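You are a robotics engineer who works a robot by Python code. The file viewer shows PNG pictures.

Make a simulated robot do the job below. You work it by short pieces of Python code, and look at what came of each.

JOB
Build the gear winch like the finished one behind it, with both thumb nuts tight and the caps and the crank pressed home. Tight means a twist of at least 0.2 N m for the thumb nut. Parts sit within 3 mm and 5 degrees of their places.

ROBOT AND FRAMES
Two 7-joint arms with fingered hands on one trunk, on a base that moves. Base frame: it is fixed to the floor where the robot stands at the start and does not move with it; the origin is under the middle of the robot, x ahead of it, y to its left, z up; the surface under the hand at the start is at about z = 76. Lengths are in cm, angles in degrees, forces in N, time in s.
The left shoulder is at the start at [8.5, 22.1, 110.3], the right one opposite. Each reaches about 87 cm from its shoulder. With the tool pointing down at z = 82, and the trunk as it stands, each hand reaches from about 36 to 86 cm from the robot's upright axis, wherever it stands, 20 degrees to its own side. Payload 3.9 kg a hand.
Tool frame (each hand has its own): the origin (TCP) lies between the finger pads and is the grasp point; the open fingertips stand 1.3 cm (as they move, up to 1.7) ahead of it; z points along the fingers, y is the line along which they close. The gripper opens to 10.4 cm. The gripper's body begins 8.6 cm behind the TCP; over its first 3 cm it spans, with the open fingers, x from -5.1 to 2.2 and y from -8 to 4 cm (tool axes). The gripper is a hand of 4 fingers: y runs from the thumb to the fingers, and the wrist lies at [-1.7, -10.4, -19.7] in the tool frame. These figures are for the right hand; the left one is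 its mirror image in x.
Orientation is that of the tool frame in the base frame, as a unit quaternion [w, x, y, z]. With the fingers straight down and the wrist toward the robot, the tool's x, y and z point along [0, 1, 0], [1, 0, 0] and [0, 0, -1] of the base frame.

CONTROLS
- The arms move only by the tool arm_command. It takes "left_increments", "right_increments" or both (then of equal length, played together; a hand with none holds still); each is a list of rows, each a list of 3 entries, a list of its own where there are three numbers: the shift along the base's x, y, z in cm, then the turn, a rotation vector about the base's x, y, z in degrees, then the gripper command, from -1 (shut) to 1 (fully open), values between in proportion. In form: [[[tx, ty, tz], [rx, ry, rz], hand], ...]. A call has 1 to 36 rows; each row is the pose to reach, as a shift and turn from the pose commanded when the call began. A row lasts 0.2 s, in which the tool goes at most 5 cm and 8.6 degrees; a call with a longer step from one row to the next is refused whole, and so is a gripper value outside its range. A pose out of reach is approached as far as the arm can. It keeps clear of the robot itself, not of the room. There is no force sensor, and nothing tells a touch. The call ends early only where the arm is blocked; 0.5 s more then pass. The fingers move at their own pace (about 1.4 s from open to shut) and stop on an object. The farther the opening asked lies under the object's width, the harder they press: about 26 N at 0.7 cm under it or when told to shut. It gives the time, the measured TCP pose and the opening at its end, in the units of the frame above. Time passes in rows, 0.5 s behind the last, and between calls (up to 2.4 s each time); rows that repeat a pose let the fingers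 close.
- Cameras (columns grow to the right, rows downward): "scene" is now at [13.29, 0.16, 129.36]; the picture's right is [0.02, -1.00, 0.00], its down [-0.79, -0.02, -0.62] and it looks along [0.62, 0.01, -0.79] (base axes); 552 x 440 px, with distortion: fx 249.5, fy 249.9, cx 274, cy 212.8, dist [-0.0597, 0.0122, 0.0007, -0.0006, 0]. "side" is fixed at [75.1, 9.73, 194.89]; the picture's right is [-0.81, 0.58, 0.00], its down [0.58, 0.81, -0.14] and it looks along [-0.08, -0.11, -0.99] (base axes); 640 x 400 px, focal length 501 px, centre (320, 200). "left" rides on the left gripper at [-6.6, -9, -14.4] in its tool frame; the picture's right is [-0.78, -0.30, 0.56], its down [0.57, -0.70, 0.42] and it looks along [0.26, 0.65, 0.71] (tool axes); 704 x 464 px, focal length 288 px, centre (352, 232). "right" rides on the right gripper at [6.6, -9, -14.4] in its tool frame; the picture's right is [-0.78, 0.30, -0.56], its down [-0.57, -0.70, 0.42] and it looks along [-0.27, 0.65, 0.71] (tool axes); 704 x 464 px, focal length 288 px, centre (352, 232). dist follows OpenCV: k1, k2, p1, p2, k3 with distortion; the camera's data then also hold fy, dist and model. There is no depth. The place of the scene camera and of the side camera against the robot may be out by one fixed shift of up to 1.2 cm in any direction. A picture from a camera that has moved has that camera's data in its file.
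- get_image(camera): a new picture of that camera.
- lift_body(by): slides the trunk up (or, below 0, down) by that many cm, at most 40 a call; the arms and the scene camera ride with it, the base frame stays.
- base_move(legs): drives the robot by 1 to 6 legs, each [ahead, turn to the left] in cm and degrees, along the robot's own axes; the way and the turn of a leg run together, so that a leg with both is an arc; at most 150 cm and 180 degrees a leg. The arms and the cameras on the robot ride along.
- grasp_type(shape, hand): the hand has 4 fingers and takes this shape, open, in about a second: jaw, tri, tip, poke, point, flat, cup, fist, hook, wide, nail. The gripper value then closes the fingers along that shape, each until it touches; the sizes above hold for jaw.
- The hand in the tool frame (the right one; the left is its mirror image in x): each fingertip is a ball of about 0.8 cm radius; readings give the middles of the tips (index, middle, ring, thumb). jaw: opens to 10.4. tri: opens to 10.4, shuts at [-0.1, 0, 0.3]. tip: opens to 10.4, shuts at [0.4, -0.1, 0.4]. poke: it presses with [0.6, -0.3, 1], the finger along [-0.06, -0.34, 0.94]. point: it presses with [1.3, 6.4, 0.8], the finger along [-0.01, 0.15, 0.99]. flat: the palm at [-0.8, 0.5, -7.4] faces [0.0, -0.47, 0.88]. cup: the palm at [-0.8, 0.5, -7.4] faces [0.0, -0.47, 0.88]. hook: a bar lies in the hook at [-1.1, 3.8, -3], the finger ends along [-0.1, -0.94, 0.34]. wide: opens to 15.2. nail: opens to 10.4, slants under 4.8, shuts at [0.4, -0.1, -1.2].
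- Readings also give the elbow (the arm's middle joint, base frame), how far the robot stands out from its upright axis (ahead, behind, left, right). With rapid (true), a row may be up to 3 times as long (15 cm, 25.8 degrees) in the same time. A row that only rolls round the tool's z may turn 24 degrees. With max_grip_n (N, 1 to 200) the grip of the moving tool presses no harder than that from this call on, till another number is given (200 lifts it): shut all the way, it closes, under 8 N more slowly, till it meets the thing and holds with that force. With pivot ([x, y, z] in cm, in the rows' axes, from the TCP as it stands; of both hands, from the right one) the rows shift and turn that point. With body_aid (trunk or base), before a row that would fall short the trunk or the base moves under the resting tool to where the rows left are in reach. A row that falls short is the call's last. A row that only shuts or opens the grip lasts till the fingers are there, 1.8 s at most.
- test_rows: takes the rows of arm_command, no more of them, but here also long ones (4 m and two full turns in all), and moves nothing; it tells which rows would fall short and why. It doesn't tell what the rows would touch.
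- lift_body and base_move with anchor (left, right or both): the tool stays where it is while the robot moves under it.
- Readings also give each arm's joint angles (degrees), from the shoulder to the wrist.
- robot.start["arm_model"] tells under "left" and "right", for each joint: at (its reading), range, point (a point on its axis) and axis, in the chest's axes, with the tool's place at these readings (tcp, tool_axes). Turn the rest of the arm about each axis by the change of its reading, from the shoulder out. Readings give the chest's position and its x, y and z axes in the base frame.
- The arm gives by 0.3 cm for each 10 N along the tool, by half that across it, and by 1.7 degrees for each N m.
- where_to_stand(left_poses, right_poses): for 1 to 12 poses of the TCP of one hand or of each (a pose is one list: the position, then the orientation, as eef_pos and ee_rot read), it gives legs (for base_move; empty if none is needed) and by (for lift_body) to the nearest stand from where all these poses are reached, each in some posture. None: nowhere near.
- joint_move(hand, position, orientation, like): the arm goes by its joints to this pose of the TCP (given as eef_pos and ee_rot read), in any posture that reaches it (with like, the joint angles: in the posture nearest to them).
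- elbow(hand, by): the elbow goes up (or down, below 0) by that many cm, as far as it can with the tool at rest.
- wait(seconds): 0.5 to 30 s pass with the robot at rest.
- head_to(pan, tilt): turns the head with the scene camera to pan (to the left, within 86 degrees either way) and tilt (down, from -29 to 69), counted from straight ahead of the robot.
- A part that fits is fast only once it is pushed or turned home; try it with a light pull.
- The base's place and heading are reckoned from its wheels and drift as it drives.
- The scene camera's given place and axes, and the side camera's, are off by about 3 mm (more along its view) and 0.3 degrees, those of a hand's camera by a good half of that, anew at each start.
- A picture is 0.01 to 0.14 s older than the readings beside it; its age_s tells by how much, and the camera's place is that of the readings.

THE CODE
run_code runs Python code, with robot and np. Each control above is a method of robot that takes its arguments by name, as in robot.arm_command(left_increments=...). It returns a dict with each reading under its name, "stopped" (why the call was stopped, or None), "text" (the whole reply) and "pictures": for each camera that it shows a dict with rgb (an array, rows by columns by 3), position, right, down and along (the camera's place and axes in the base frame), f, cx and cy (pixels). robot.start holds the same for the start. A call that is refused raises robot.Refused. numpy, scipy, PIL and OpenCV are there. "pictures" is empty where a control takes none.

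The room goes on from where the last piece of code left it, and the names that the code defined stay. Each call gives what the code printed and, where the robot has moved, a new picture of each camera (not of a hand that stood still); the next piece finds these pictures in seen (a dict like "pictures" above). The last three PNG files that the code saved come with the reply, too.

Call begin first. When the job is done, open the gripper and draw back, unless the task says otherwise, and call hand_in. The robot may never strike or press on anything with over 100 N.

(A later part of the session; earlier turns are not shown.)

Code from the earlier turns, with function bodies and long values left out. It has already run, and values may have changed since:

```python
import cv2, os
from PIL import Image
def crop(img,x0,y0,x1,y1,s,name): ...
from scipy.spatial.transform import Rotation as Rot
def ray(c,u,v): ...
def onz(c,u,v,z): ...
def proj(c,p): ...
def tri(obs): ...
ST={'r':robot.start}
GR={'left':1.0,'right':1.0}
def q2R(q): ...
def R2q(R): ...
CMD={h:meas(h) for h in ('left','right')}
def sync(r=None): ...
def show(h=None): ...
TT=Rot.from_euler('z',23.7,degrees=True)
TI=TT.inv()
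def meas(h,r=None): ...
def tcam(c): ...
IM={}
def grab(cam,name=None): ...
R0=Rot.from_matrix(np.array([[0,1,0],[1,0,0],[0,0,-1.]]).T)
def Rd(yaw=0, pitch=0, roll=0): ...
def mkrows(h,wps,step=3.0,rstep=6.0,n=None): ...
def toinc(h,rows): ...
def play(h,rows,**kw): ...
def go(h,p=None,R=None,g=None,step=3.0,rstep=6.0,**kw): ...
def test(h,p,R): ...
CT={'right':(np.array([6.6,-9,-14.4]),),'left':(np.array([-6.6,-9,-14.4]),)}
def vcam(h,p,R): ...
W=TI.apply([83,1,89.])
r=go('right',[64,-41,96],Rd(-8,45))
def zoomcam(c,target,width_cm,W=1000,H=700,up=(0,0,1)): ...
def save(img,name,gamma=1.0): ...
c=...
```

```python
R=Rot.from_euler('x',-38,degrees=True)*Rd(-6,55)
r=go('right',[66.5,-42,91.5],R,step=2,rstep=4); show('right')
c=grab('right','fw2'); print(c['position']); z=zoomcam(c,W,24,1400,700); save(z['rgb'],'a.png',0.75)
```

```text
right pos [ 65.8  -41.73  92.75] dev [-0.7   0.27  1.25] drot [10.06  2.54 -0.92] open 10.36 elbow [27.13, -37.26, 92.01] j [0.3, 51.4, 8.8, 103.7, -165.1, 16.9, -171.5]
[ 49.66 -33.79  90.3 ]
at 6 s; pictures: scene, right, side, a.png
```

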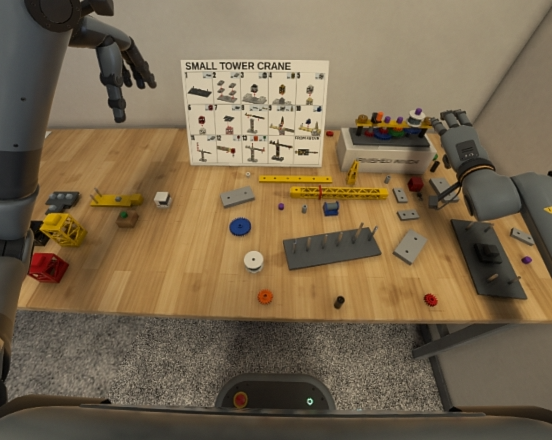

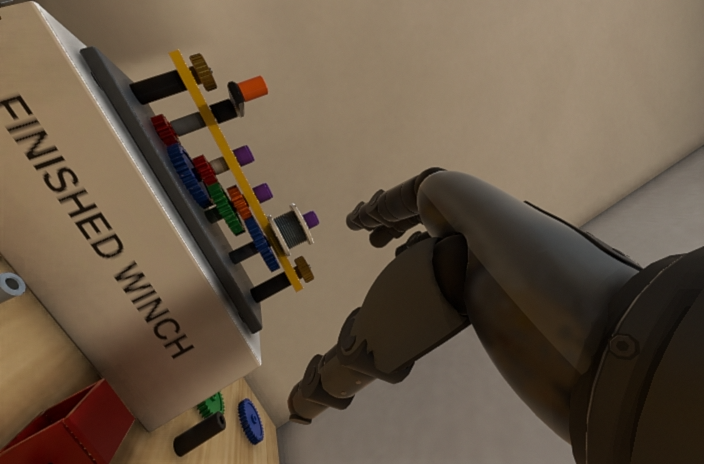

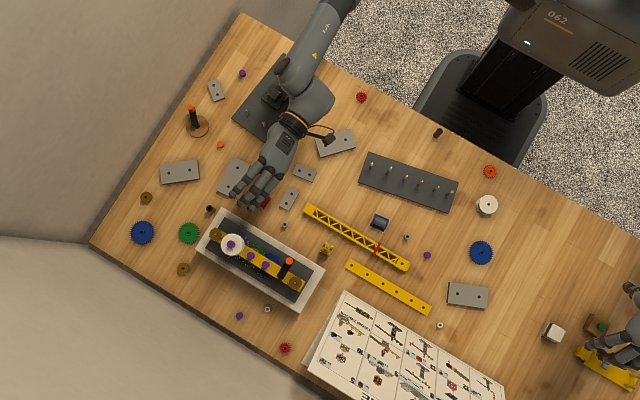

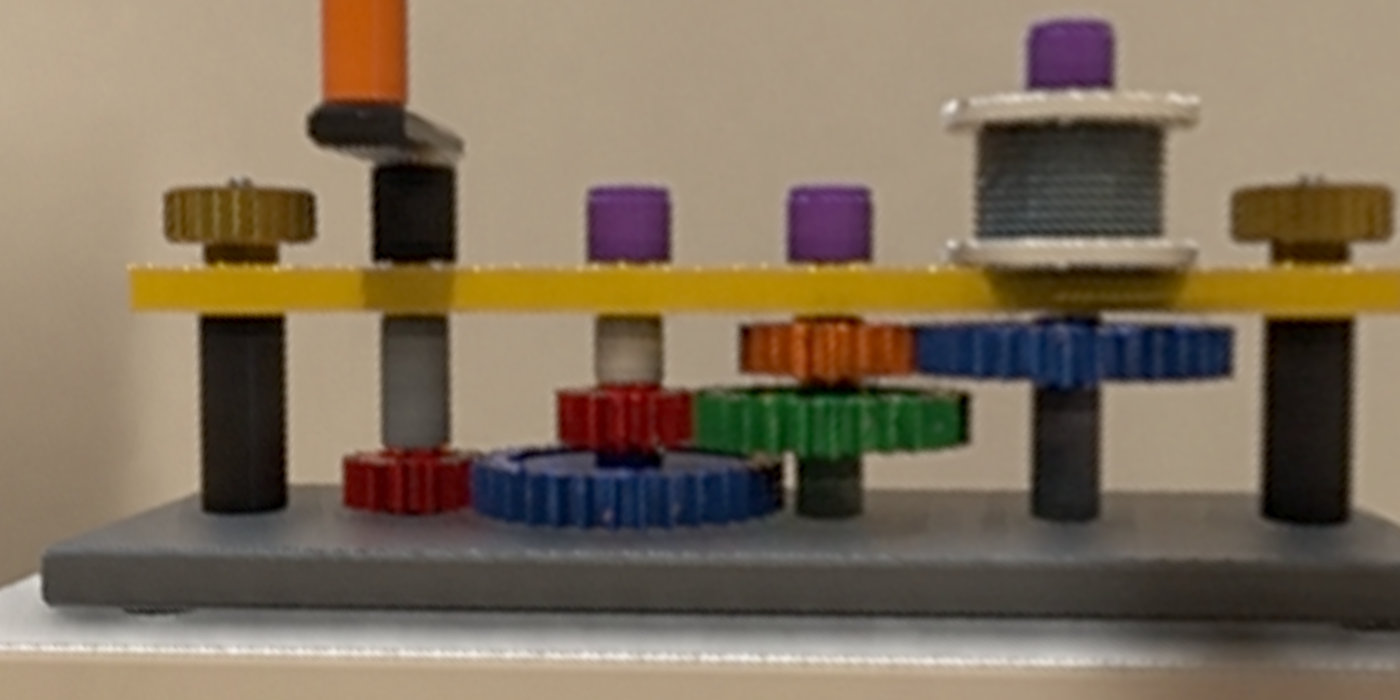

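```python
print(r['text'])
sync()
r=go('right',[58,-38,104],Rd(0,30)); show('right')
AM=robot.start['arm_model']
def fk(h,q,allp=False):
    m=AM[h]; T=np.eye(4); pts=[]
    for i in range(7):
        ax=np.array(m['axis'][i]);ax=ax/np.linalg.norm(ax);pt=np.array(m['point'][i])
        pts.append(T[:3,:3]@pt+T[:3,3])
        Rm=Rot.from_rotvec(ax*np.radians(q[i]-m['at'][i])).as_matrix()
        A=np.eye(4);A[:3,:3]=Rm;A[:3,3]=pt-Rm@pt;T=T@A
    p=T[:3,:3]@np.array(m['tcp'])+T[:3,3]; Rm=T[:3,:3]@np.array(m['tool_axes']).T
    return (p,Rot.from_matrix(Rm),pts) if allp else (p,Rot.from_matrix(Rm))
def chest():
    r=ST['r']; return TI.apply(r['chest position']),TI*Rot.from_matrix(np.array(r['chest axes']).T)
cp,cR=chest()
for h in('left','right'):
    p,R=fk(h,ST['r'][h+'_joint angles']); print(cp+cR.apply(p),np.degrees((cR*R*meas(h)[1].inv()).as_rotvec()))
from scipy.optimize import least_squares
def ik(h,p,R,q0,ch=None,w=0.02):
    cp,cR=ch or chest(); pl=cR.inv().apply(np.array(p)-cp); Rl=cR.inv()*R
    rg=np.array(AM[h]['range']); mid=rg.mean(1); half=(rg[:,1]-rg[:,0])/2
    def f(q):
        a,B=fk(h,q); return np.r_[(a-pl)*5,np.degrees((B*Rl.inv()).as_rotvec())*2,((q-mid)/half)**3*1.0]
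    s=least_squares(f,np.clip(q0,rg[:,0]+1,rg[:,1]-1),bounds=(rg[:,0],rg[:,1]))
    a,B,pts=fk(h,s.x,True)
    return s.x,np.linalg.norm(a-pl),np.degrees((B*Rl.inv()).magnitude()),cp+cR.apply(pts[3]),np.min(half-abs(s.x-mid))
for dz in (0,10,20):
  for pos,R in [([44,-14,80],Rd(12)),([44,-14,80],Rd(60)),([44,-14,80],Rd(-30)),([70,-40,78],Rd(0))]:
    print(dz,pos,*ik('right',pos,R,[40,60,-20,100,70,-70,30],(cp+[0,0,dz],cR)))
```

```text
clock: 6.5
left_eef_pos: [40.4, 45.64, 108.63]
left_ee_rot: [0.0, 0.548, 0.836, 0.0]
left_opening: 10.36
left_shape: jaw
left_fingertips: [[-1.16, 5.89, 0.36], [1.16, 5.98, 0.45], [3.5, 5.97, 0.02], [-0.06, -6.03, 0.15]]
left_joint angles: [45.7, 48.2, -4.1, 120.7, 51.2, -115.1, 38.7]
left_elbow: [9.79, 48.8, 100.08]
right_eef_pos: [77.02, -11.76, 92.75]
right_ee_rot: [0.439, 0.417, 0.76, 0.236]
right_opening: 10.36
right_shape: jaw
right_fingertips: [[1.17, 5.93, 0.34], [-0.97, 5.99, 0.35], [-3.55, 5.96, 0.02], [0.08, -5.96, 0.08]]
right_joint angles: [0.3, 51.4, 8.8, 103.7, -165.1, 16.9, -171.5]
right_elbow: [27.13, -37.26, 92.01]
right hand out of reach, approached as far as the arm can: row 9 (row 9: joint 5, 7 at its end (1 is at the shoulder); short by 0.4 cm and 3.0 degrees)
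right joints allow a turn about the tool's z of: [0.0, -30.0]
trunk travel left (down, up): [-55.0, 39.0]
robot x, y, heading: [-0.24, -0.32, 23.4]
stands out: [71.0, 24.3, 48.6, 52.5]
chest position: [0.0, -0.06, 109.71]
chest axes: [[0.9174, 0.3979, -0.0001], [-0.3979, 0.9174, 0.0002], [0.0002, -0.0001, 1.0]]
head pan, tilt: [1.1, 51.8]
right pos [ 58.02 -37.95 103.89] dev [ 0.02  0.05 -0.11] drot [ 0.16 -0.09 -0.08] open 10.37 elbow [27.43, -44.08, 109.7] j [-11.4, 88.8, 24.8, 109.1, -109.2, 39.4, -155.5]
[ 55.19  25.56 108.64] [ 0.03 -0.02 -0.12]
[ 58.05 -38.03 103.88] [-0.03 -0.02  0.03]
0 [44, -14, 80] [ -5.27  14.95 -26.57 137.45   0.27 -90.42  18.19] 0.002378222452027664 0.0006840554299281176 [  6.71 -28.54  81.17] 6.551533123957569
0 [44, -14, 80] [  9.69  59.2  -25.29 135.87  62.5  -65.21  -5.91] 0.0018823635413952225 0.0032453932221417434 [ 13.58 -46.31  94.42] 8.132725830051555
0 [44, -14, 80] [  -4.6    -1.64  -33.88  126.35  -36.44 -100.77   47.09] 0.001492762798356643 0.0036224488268044373 [  7.07 -19.87  80.6 ] 14.227826292802263
0 [70, -40, 78] [ 43.61  62.72 -48.99  77.75  59.51 -47.    26.93] 1.4231734632778444e-05 0.00011673551091108225 [ 24.73 -44.73 101.89] 66.24669801733317
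10 [44, -14, 80] [ -7.49  32.66 -35.7  127.44   1.45 -69.03  34.44] 0.0010409352188949493 0.0002030087210965581 [  5.3  -36.48  94.22] 16.56117716036819
10 [44, -14, 80] [  6.58  55.25 -36.1  125.8   53.47 -54.23 -11.66] 0.000838537320358926 0.0010982053020893794 [ 12.18 -44.98 102.05] 18.196817159293687
10 [44, -14, 80] [ -9.26   9.3  -37.26 117.26 -31.14 -87.73  62.1 ] 0.0006864314095266351 0.0019167725954536744 [  4.35 -25.21  90.75] 26.736195124036684
10 [70, -40, 78] [ 36.86  48.5  -41.86  63.71  50.92 -41.18  19.49] 6.8108476038946905e-06 5.7867851847123446e-05 [ 25.28 -40.72 105.49] 61.70581243002692
20 [44, -14, 80] [  2.7   45.79 -54.2  111.79  -4.   -51.18  58.62] 0.0002192480032952484 0.00014900981037048366 [  9.92 -41.35 107.77] 32.21212146920351
20 [44, -14, 80] [ 10.95  53.31 -50.72 111.37  49.94 -39.09 -13.63] 0.00018602425584258992 0.00016484348807526084 [ 13.76 -43.92 111.24] 32.63402853572413
20 [44, -14, 80] [ -6.96  17.64 -42.91 103.05 -27.94 -76.21  78.12] 0.00025406649565598924 0.0010460029715460924 [  5.3  -29.16 101.35] 38.79355342115939
20 [70, -40, 78] [ 44.    35.49 -53.73  35.27  64.77 -25.63   6.35] 0.0009153677997032224 0.0012583498026358633 [ 29.15 -34.39 113.9 ] 33.272408897570386
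at 8 s; pictures: scene, right, side
```

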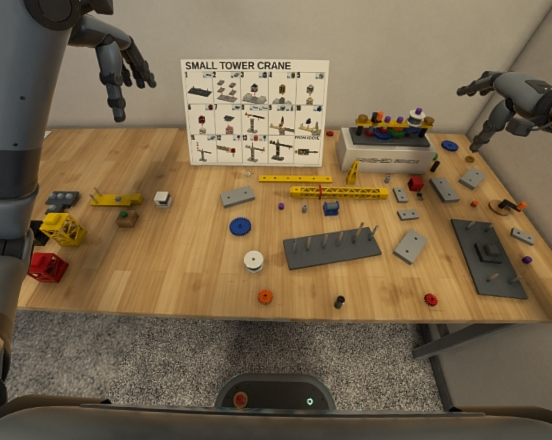

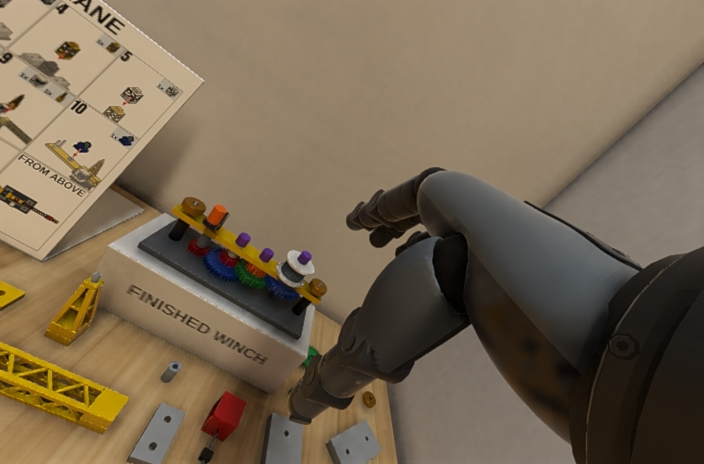

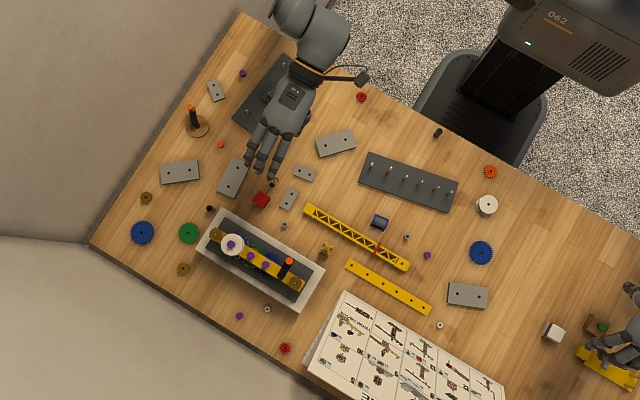

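```python
def notes(r):
    return [l for l in r['text'].split('\n') if not any(l.startswith(k) for k in('clock','left_','right_','trunk travel','robot x','stands out','chest','head pan'))]
def play(h,rows,**kw):
    r=None
    while rows:
        ch,rows=rows[:36],rows[36:]
        r=robot.arm_command(**{h+'_increments':toinc(h,ch)},**kw); ST['r']=r
        GR[h]=ch[-1][2]
        nt=notes(r)
        if r.get('stopped') or any('out of reach' in l for l in nt):
            print('STOPPED',r['stopped'],nt); CMD[h]=meas(h); raise RuntimeError('stopped')
        if nt and ST.get('verbose'): print(nt)
        CMD[h]=(ch[-1][0],ch[-1][1])
    return r
def jmove(h,p,R,like=None):
    kw={} if like is None else {'like':[float(x) for x in like]}
    r=robot.joint_move(hand=h,position=[float(x) for x in TT.apply(p)],orientation=R2q(TT*R),**kw); ST['r']=r
    CMD[h]=(np.array(p,float),R); print(notes(r),r['stopped']); return r
ST['verbose']=True
r=robot.lift_body(by=15); sync(r); show()
go('right',[56,-28,116],Rd(0,35))
q=ik('right',[54,-22,112],Rd(0,20),[40,60,-20,100,70,-70,30]); print(q)
jmove('right',[54,-22,112],Rd(0,20),q[0]); show()
```

```text
left pos [ 55.2   25.45 123.68] dev [0. 0. 0.] drot [0. 0. 0.] open 10.36 elbow [9.87, 48.51, 114.81] j [45.7, 48.0, -4.1, 120.6, 51.1, -115.2, 38.7]
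right pos [ 58.04 -38.09 118.76] dev [0. 0. 0.] drot [0. 0. 0.] open 10.37 elbow [27.63, -44.09, 125.12] j [-11.9, 89.2, 24.9, 109.1, -109.2, 38.9, -155.2]
["right joints allow a turn about the tool's z of: [70.0, -20.0]"]
(array([ 14.88,  25.52, -10.09, 137.69,   8.27, -91.52,  27.83]), np.float64(0.00243923136790132), np.float64(0.00024277694262186356), array([ 17.63, -33.8 , 100.1 ]), np.float64(6.310344854204317))
[] None
left pos [ 55.26  25.51 123.7 ] dev [0.06 0.06 0.02] drot [ 0.06 -0.1   0.16] open 10.36 elbow [9.87, 48.51, 114.81] j [45.7, 48.1, -4.1, 120.6, 51.2, -115.2, 38.7]
right pos [ 54.   -21.93 112.1 ] dev [-0.    0.07  0.1 ] drot [-0.11 -0.28  0.06] open 10.37 elbow [33.43, -35.54, 109.99] j [15.8, 57.6, -16.9, 140.2, 22.5, -79.8, 53.3]
at 16 s; pictures: scene, right, left, side
```

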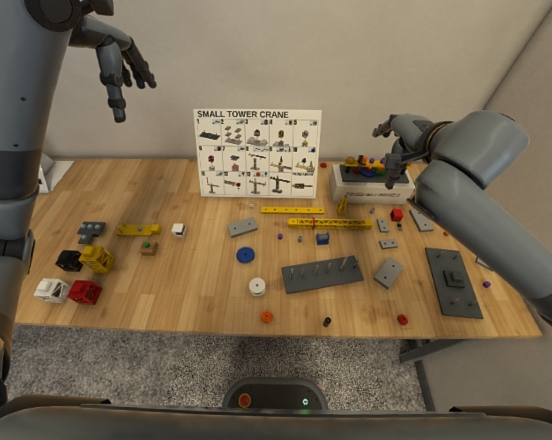

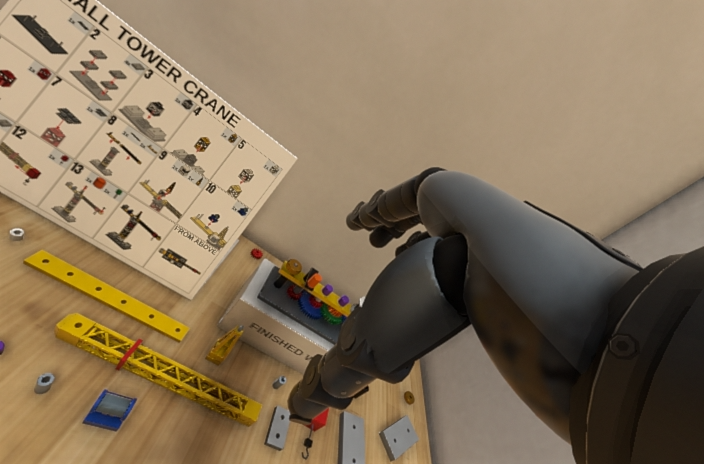

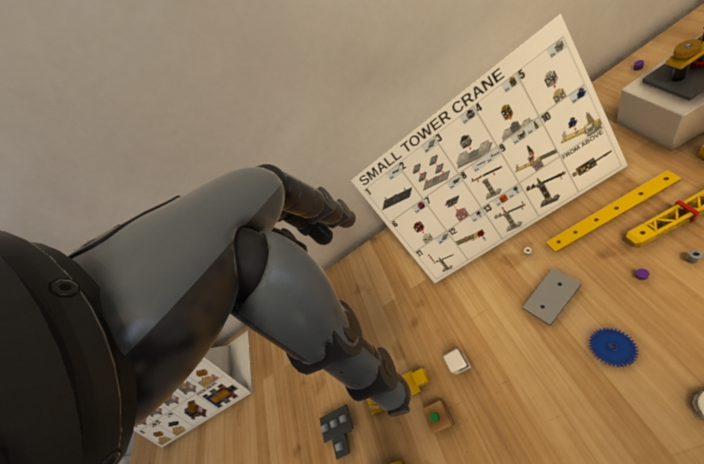

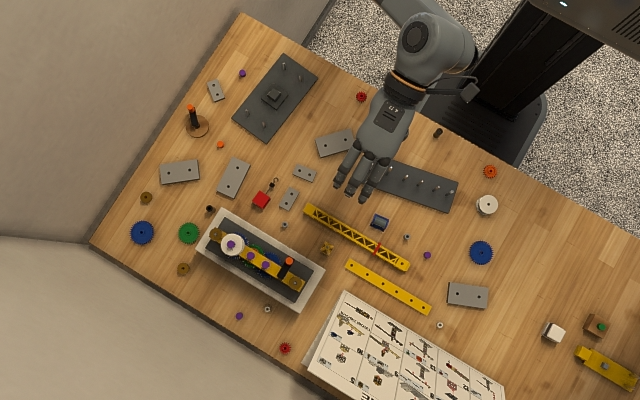

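```python
tgt=np.array([48,-12,92.])
for pos,R in [([58,8,94],Rd(-30,35)),([56,8,94],Rd(-45,40)),([54,8,92],Rd(-40,45))]:
    c=vcam('left',pos,R); print(c['position'],proj(c,[tgt,tgt+[0,0,10]]),np.linalg.norm(tgt-c['position']),'wrist',pos+R.apply([1.7,-10.4,-19.7]),'thumb',pos+R.apply([0,-6,0])); print(test('left',pos,R))
print(test('right',tgt,Rd(0)))
```

```text
[ 41.19  10.1  100.71] [[ 753.55   60.33]
 [ 671.33 -160.34]] 24.712465592226078 wrist [ 41.69  19.38 104.17] thumb [53.74 10.46 90.56]
every row is in reach
left fingertips at the last pose, as now bent (base frame): [[54.7, 29.0, 97.1], [55.1, 31.3, 97.1], [55.1, 33.7, 97.4], [45.0, 31.3, 90.5]]
[39.93 14.75 99.32] [[599.5  116.1 ]
 [525.57  -5.63]] 28.885511534304392 wrist [ 42.61  23.79 102.41] thumb [52.75 11.25 90.14]
every row is in reach
left fingertips at the last pose, as now bent (base frame): [[52.0, 27.1, 97.6], [53.0, 29.2, 97.6], [53.6, 31.5, 97.9], [43.8, 31.6, 90.1]]
[37.1  13.59 95.9 ] [[584.3  106.77]
 [503.88  -9.74]] 28.082549492418583 wrist [38.79 22.98 98.58] thumb [50.75 10.73 87.76]
every row is in reach
left fingertips at the last pose, as now bent (base frame): [[50.1, 26.7, 96.0], [50.9, 28.9, 96.0], [51.3, 31.3, 96.2], [42.2, 30.3, 87.7]]
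every row is in reach
right fingertips at the last pose, as now bent (base frame): [[53.7, 11.8, 91.7], [54.7, 9.7, 91.6], [55.7, 7.5, 92.0], [43.3, 5.9, 91.9]]
at 16 s; pictures: scene, side
```

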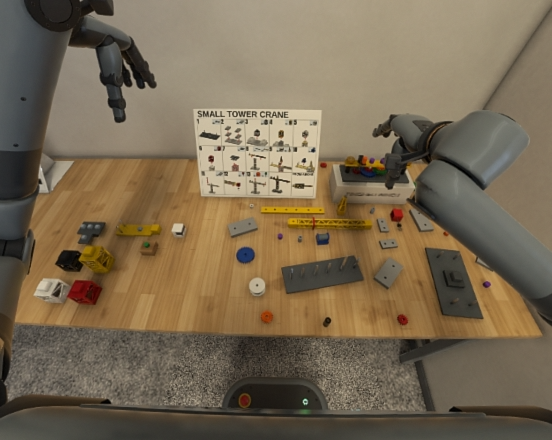

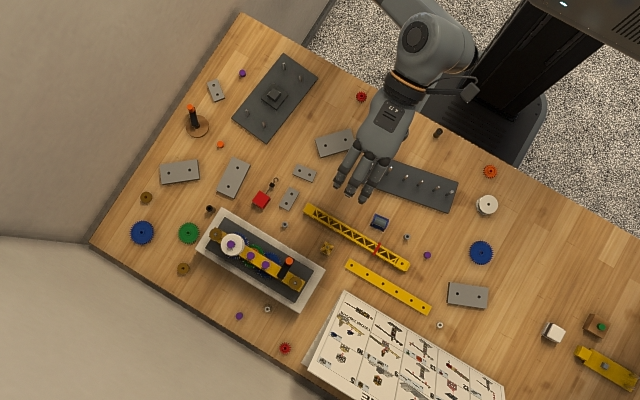

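```python
go('right',[50,-12,91],Rd(0))
go('left',[56,12,110],Rd(-50,30))
go('left',[58,8,94],Rd(-60,45)); show()
tiles=[];FT={}
for shp in('tip','tri','nail','jaw'):
    r=robot.grasp_type(shape=shp,hand='right'); ST['r']=r; GR['right']=1
    row=[]
    for g in(1,0,-0.4,-0.6,-0.75,-1):
        r=go('right',g=g); FT[shp,g]=(r['right_opening'],r['right_fingertips']); print(shp,g,FT[shp,g])
        if g in(-0.6,):
            c=grab('left'); row.append(zoomcam(c,[50,-12,94],18,500,400)['rgb'])
            c=grab('right'); row.append(zoomcam(c,[50,-12,92],12,500,400)['rgb'])
    tiles.append(np.hstack(row))
save(np.vstack(tiles[:2]),'a.png',0.6); save(np.vstack(tiles[2:]),'b.png',0.6)
```

```text
["right joints allow a turn about the tool's z of: [50.0, -250.0]"]
["left joints allow a turn about the tool's z of: [190.0, -110.0]"]
["left joints allow a turn about the tool's z of: [170.0, -60.0]"]
left pos [58.18  7.97 94.  ] dev [ 0.18 -0.03  0.  ] drot [-0.47 -0.22  0.19] open 10.36 elbow [-0.65, 37.37, 99.36] j [7.9, 26.4, -10.2, 104.0, 92.4, -47.2, -60.8]
right pos [ 50.   -12.01  90.89] dev [-0.   -0.01 -0.11] drot [-0.13  0.19 -0.19] open 10.37 elbow [31.99, -29.46, 103.86] j [17.3, 42.4, -46.5, 124.9, 9.4, -82.0, 61.5]
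["right joints allow a turn about the tool's z of: [50.0, -250.0]"]
tip 1 (9.81, [[1.18, 5.78, 0.34], [-1.11, -0.44, -4.52], [-3.07, -0.73, -5.42], [0.08, -5.96, 0.08]])
["right joints allow a turn about the tool's z of: [50.0, -250.0]"]
tip 0 (5.23, [[0.94, 3.27, 0.4], [-1.15, -0.39, -4.63], [-3.07, -0.73, -5.42], [0.03, -3.48, 0.32]])
["right joints allow a turn about the tool's z of: [50.0, -250.0]"]
tip -0.4 (3.15, [[0.94, 2.17, 0.37], [-1.15, -0.37, -4.61], [-3.02, -0.69, -5.45], [0.02, -2.38, 0.39]])
["right joints allow a turn about the tool's z of: [50.0, -250.0]"]
tip -0.6 (1.87, [[0.85, 1.65, 0.43], [-1.09, -0.41, -4.6], [-3.05, -0.61, -5.38], [-0.06, -1.88, 0.29]])
["right joints allow a turn about the tool's z of: [50.0, -250.0]"]
tip -0.75 (1.17, [[0.81, 1.13, 0.3], [-1.09, -0.41, -4.6], [-3.05, -0.61, -5.38], [-0.05, -1.22, 0.2]])
["right joints allow a turn about the tool's z of: [50.0, -250.0]"]
tip -1 (0.0, [[0.7, -0.16, 0.27], [-1.07, -0.38, -4.85], [-3.0, -0.71, -5.69], [-0.41, 0.09, 0.06]])
["right joints allow a turn about the tool's z of: [50.0, -250.0]"]
tri 1 (10.23, [[1.2, 5.72, 0.44], [-1.15, 5.97, 0.41], [-3.02, -0.73, -5.42], [0.06, -5.97, 0.12]])
["right joints allow a turn about the tool's z of: [50.0, -250.0]"]
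tri 0 (5.24, [[1.01, 3.45, 0.48], [-1.04, 3.42, 0.36], [-3.02, -0.73, -5.42], [0.03, -3.44, 0.33]])
["right joints allow a turn about the tool's z of: [50.0, -250.0]"]
tri -0.4 (3.07, [[0.96, 2.26, 0.4], [-1.08, 2.33, 0.41], [-3.02, -0.73, -5.42], [-0.01, -2.39, 0.27]])
["right joints allow a turn about the tool's z of: [50.0, -250.0]"]
tri -0.6 (2.22, [[0.81, 1.77, 0.36], [-1.1, 1.82, 0.36], [-3.02, -0.73, -5.42], [0.01, -1.79, 0.29]])
["right joints allow a turn about the tool's z of: [50.0, -250.0]"]
tri -0.75 (1.29, [[0.74, 1.43, 0.45], [-1.07, 1.27, 0.29], [-3.02, -0.73, -5.42], [0.02, -1.32, 0.23]])
["right joints allow a turn about the tool's z of: [50.0, -250.0]"]
tri -1 (0.0, [[0.7, 0.49, 0.38], [-1.08, 0.38, 0.31], [-2.98, -0.78, -5.63], [-0.04, -0.48, 0.14]])
["right joints allow a turn about the tool's z of: [50.0, -250.0]"]
nail 1 (9.69, [[1.2, 5.81, 0.27], [-1.09, -0.24, -4.64], [-3.0, -0.63, -5.41], [0.01, -5.95, 0.07]])
["right joints allow a turn about the tool's z of: [50.0, -250.0]"]
nail 0 (5.3, [[1.03, 3.19, -0.9], [-1.16, -0.38, -4.65], [-3.06, -0.7, -5.54], [-0.02, -3.39, -0.89]])
["right joints allow a turn about the tool's z of: [50.0, -250.0]"]
nail -0.4 (3.1, [[0.91, 2.25, -1.19], [-1.1, -0.24, -4.6], [-3.01, -0.73, -5.41], [0.13, -2.47, -1.28]])
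["right joints allow a turn about the tool's z of: [50.0, -250.0]"]
nail -0.6 (2.04, [[0.9, 1.79, -1.16], [-1.1, -0.24, -4.6], [-3.01, -0.73, -5.41], [0.11, -1.91, -1.32]])
["right joints allow a turn about the tool's z of: [50.0, -250.0]"]
nail -0.75 (1.27, [[0.78, 1.13, -1.22], [-1.1, -0.24, -4.6], [-3.01, -0.73, -5.41], [0.16, -1.47, -1.46]])
["right joints allow a turn about the tool's z of: [50.0, -250.0]"]
nail -1 (0.03, [[0.72, 0.26, -1.15], [-1.1, -0.24, -4.6], [-3.01, -0.73, -5.41], [0.03, -0.82, -1.27]])
["right joints allow a turn about the tool's z of: [50.0, -250.0]"]
jaw 1 (9.49, [[1.2, 5.89, 0.29], [-1.09, 5.89, 0.4], [-3.46, 5.91, -0.07], [0.01, -6.06, 0.12]])
["right joints allow a turn about the tool's z of: [50.0, -250.0]"]
jaw 0 (5.14, [[1.03, 3.38, 0.41], [-1.07, 3.4, 0.43], [-3.25, 3.33, -0.05], [-0.01, -3.4, 0.3]])
["right joints allow a turn about the tool's z of: [50.0, -250.0]"]
jaw -0.4 (3.18, [[0.92, 2.3, 0.42], [-1.13, 2.39, 0.4], [-3.19, 2.38, -0.02], [-0.09, -2.38, 0.34]])
["right joints allow a turn about the tool's z of: [50.0, -250.0]"]
jaw -0.6 (2.15, [[0.81, 1.68, 0.29], [-1.1, 1.74, 0.26], [-3.05, 1.76, 0.0], [0.03, -1.67, 0.17]])
["right joints allow a turn about the tool's z of: [50.0, -250.0]"]
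jaw -0.75 (1.25, [[0.91, 1.29, 0.26], [-1.01, 1.32, 0.44], [-3.08, 1.56, -0.01], [0.04, -1.33, 0.18]])
["right joints allow a turn about the tool's z of: [50.0, -250.0]"]
jaw -1 (0.0, [[0.65, 0.57, 0.3], [-1.06, 0.35, 0.4], [-2.98, 0.48, 0.13], [-0.03, -0.29, 0.13]])
at 53 s; pictures: scene, right, left, side, a.png, b.png
```

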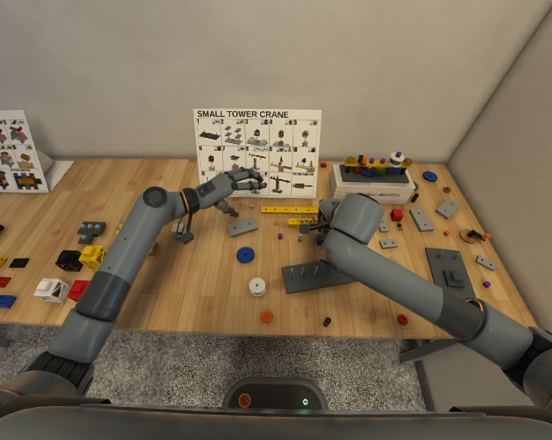

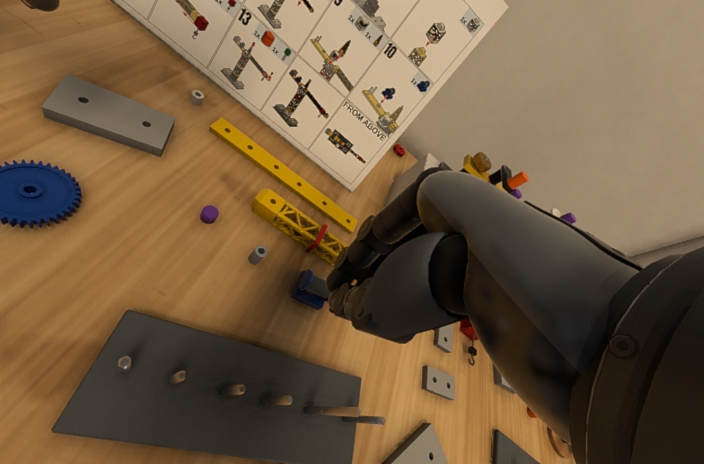

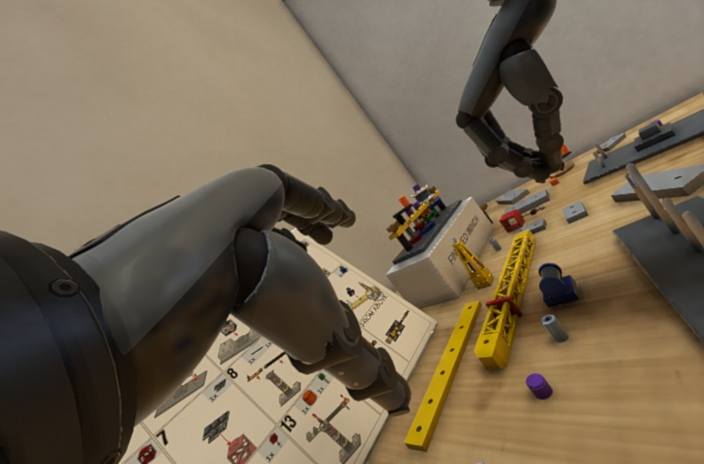

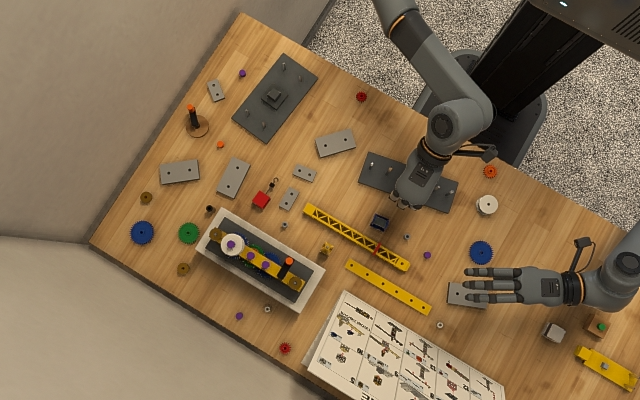

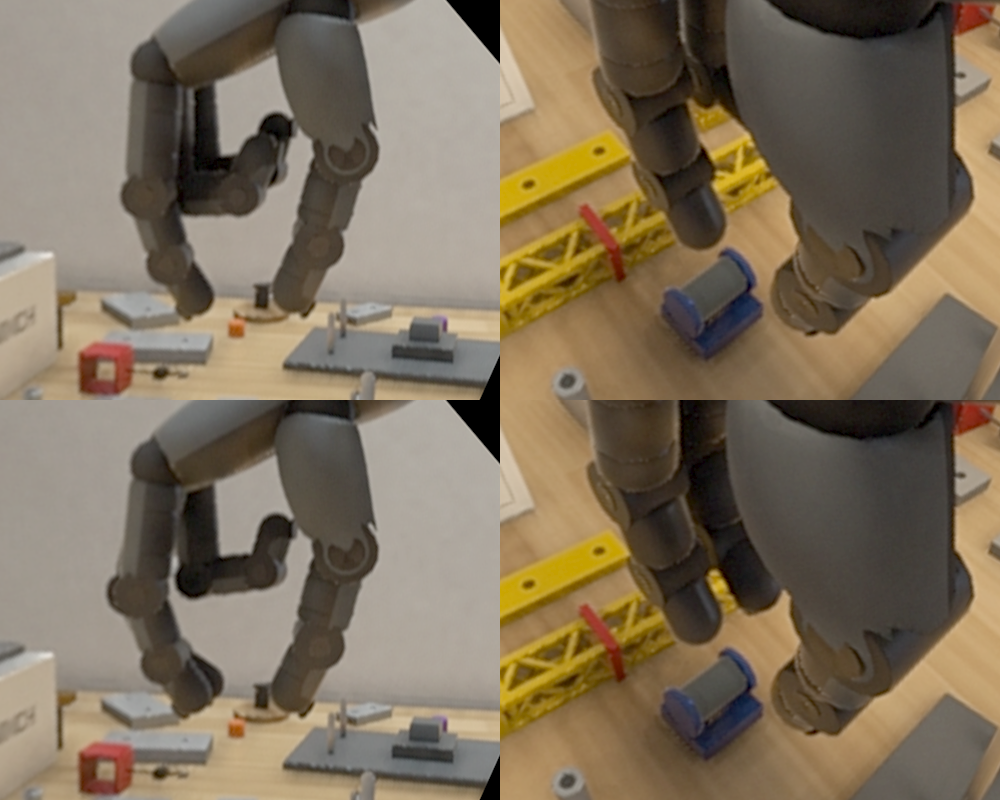

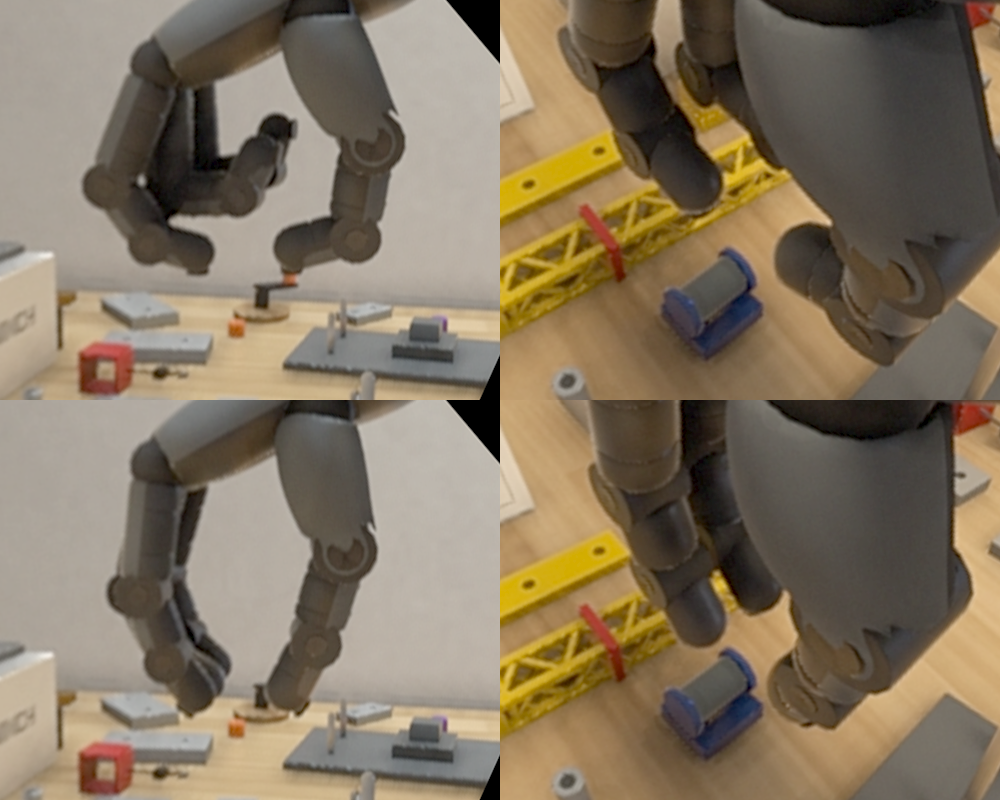

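```python
ST['verbose']=False
def grab(cam,name=None):
    r=robot.get_image(camera=cam); c=tcam(r['pictures'][cam])
    if cam in('left','right'):
        c['hand']=cam; c['tool']=meas(cam)
    if name: IM[name]=c
    return c
r=robot.grasp_type(shape='tri',hand='right'); ST['r']=r; GR['right']=1
go('right',g=-0.8)
go('left',[56,16,102],Rd(-50,30))
views=[([46,-24,90],Rd(0)),([42,-26,88],Rd(35)),([48,-20,90],Rd(-35)),([44,-24,96],Rd(10,-15)),([50,-26,87],Rd(10,25))]
tiles=[]
for i,(p,R) in enumerate(views):
    go('right',p,R); ST['r']=robot.wait(seconds=0.5); show('right'); c=grab('right','pl%d'%i)
    print(R.inv().apply(c['position']-meas('right')[0]), meas('right')[1].inv().apply(c['position']-meas('right')[0]))
    tiles.append(c['rgb'])
save(np.vstack([np.hstack(tiles[:2]),np.hstack(tiles[2:4])]),'a.png',0.8)
```

```text
right pos [ 45.73 -23.97  89.99] dev [-0.27  0.03 -0.01] drot [ 0.    0.   -0.13] open 0.87 elbow [25.99, -40.19, 109.61] j [-3.8, 61.6, -30.4, 133.7, 16.0, -65.7, 57.4]
[  6.37  -8.9  -14.27] [  6.35  -8.92 -14.27]
right pos [ 41.95 -25.94  87.96] dev [-0.05  0.06 -0.04] drot [0.07 0.09 0.23] open 0.87 elbow [27.31, -43.92, 120.35] j [-9.9, 84.6, -28.1, 133.9, 44.2, -32.3, 22.4]
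[  6.54  -9.05 -14.32] [  6.6   -9.04 -14.3 ]
right pos [ 47.94 -19.99  90.01] dev [-0.06  0.01  0.01] drot [-0.16 -0.28  0.02] open 0.87 elbow [28.17, -29.67, 101.28] j [9.2, 38.0, -40.8, 124.1, -2.8, -98.9, 82.5]
[  6.67  -9.03 -14.31] [  6.68  -8.95 -14.36]
right pos [ 43.86 -23.91  95.87] dev [-0.14  0.09 -0.13] drot [ 0.04  0.02 -0.04] open 0.87 elbow [28.86, -37.18, 108.32] j [4.1, 55.8, -17.1, 136.7, 43.9, -89.3, 37.4]
[  6.43  -9.07 -14.42] [  6.44  -9.08 -14.42]
right pos [ 50.15 -26.12  87.  ] dev [ 0.15 -0.12  0.  ] drot [-0.1   0.08  0.21] open 0.87 elbow [14.86, -35.66, 101.89] j [-20.5, 37.5, -17.7, 120.5, -0.7, -28.7, 32.1]
[  6.77  -9.   -14.31] [  6.81  -8.99 -14.3 ]
at 70 s; pictures: scene, right, left, side, a.png
```

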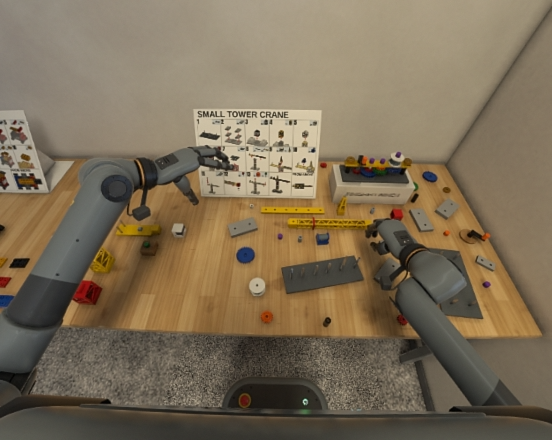

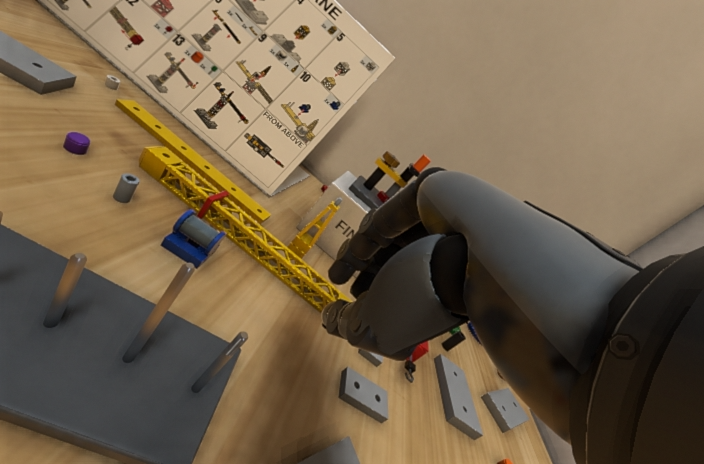

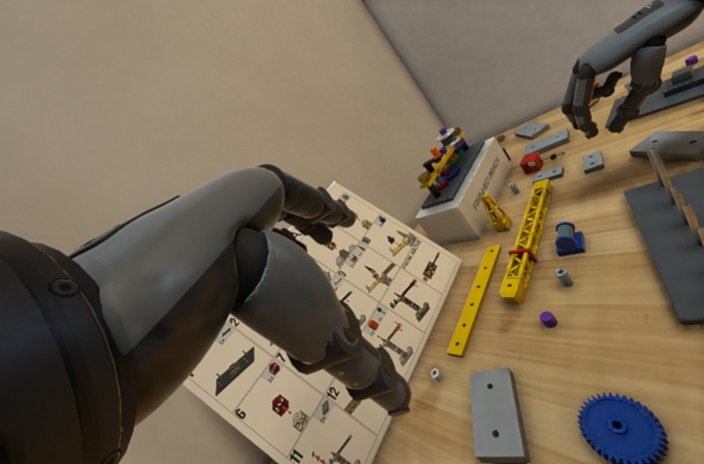

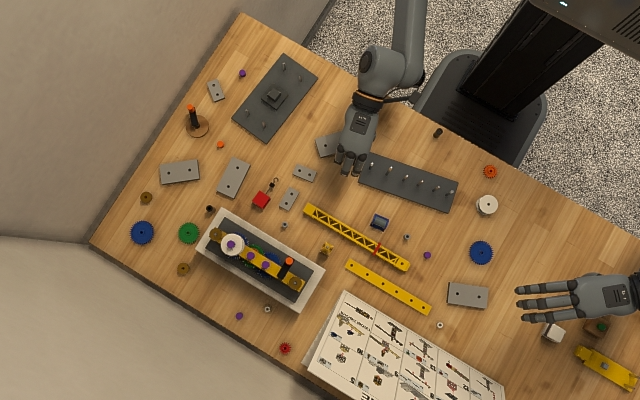

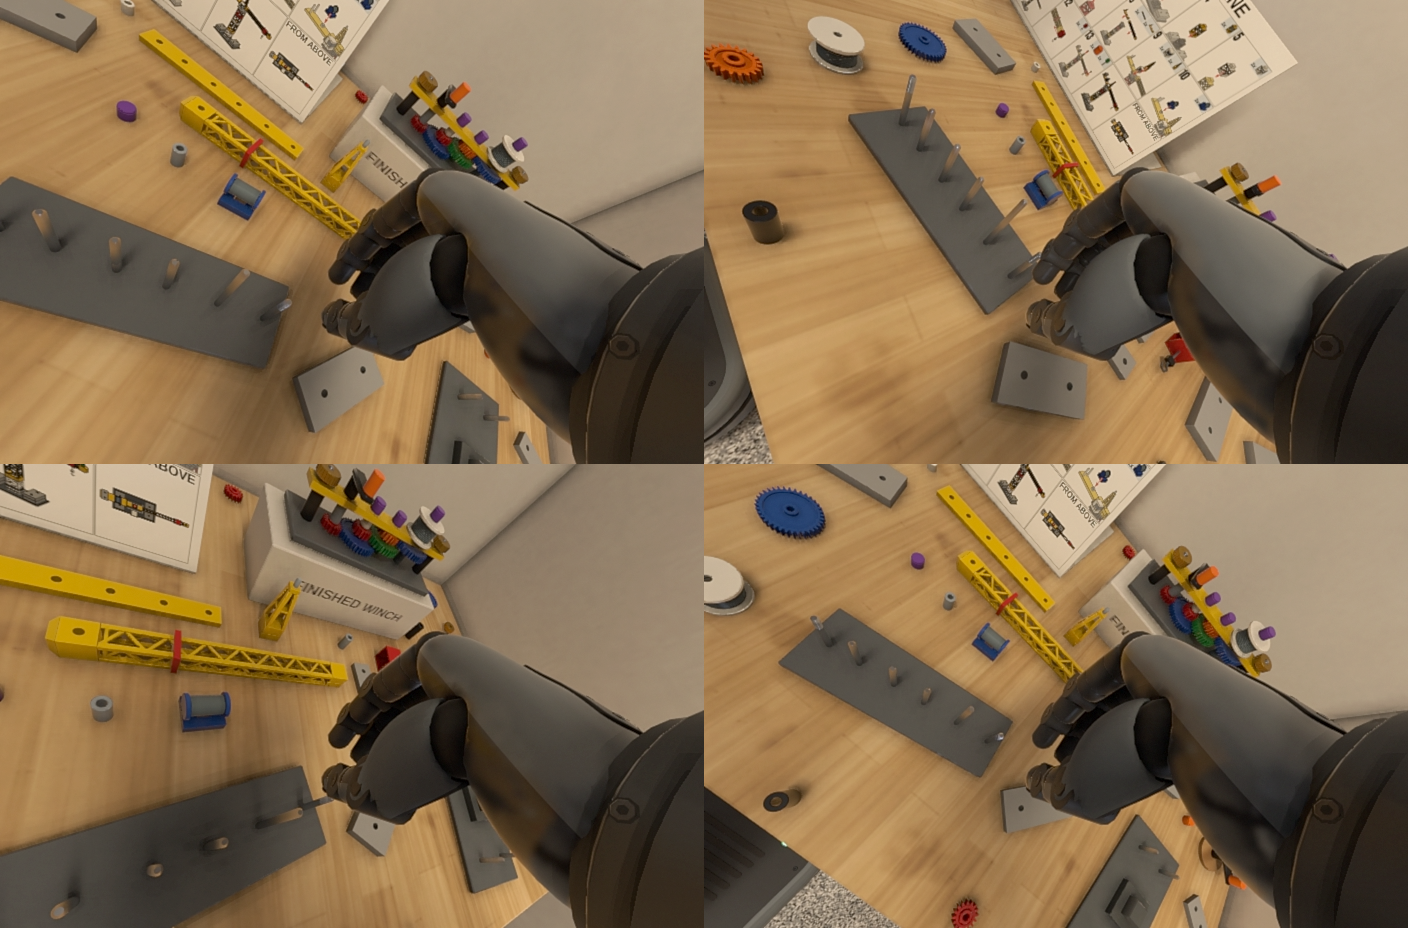

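```python
def grab(cam,name=None):
    r=robot.get_image(camera=cam); c=tcam(r['pictures'][cam])
    if cam in('left','right'):
        c['hand']=cam; c['tool']=meas(cam); c['cmd']=CMD[cam]; c['q']=ST['r'][cam+'_joint angles']; c['chest']=chest(); c['tips']=np.array(ST['r'][cam+'_fingertips'])
    if name: IM[name]=c
    return c
for i,(p,R) in enumerate(views): IM['pl%d'%i]['cmd']=(np.array(p,float),R)
def settle(t=0.5): ST['r']=robot.wait(seconds=t)
views2=[([50,-22,90],Rd(10,10)),([50,-18,89],Rd(12)),([48,-14,89],Rd(12)),([46,-10,89],Rd(12)),([44,-6,89],Rd(12)),([44,-6,92],Rd(-15)),([48,-12,92],Rd(-15,15)),([48,-18,92],Rd(30,15)),([44,-18,90],Rd(50,0)),([46,-22,89],Rd(12,0,15)),([46,-18,89],Rd(12,0,-15)),([46,-18,89],Rd(12)),([46.2,-18,89],Rd(12)),([46.2,-18.2,89],Rd(12)),([46,-18,89],Rd(12))]
for i,(p,R) in enumerate(views2):
    go('right',p,R); settle(); c=grab('right','pl%d'%(i+5))
names=['pl%d'%i for i in range(20)]
st=np.stack([IM[n]['rgb'].astype(np.float32).mean(2) for n in names])
sd=st.std(0)
save(np.clip(sd*5,0,255).astype(np.uint8),'a.png')
```

```text
at 94 s; pictures: scene, right, side, a.png
```

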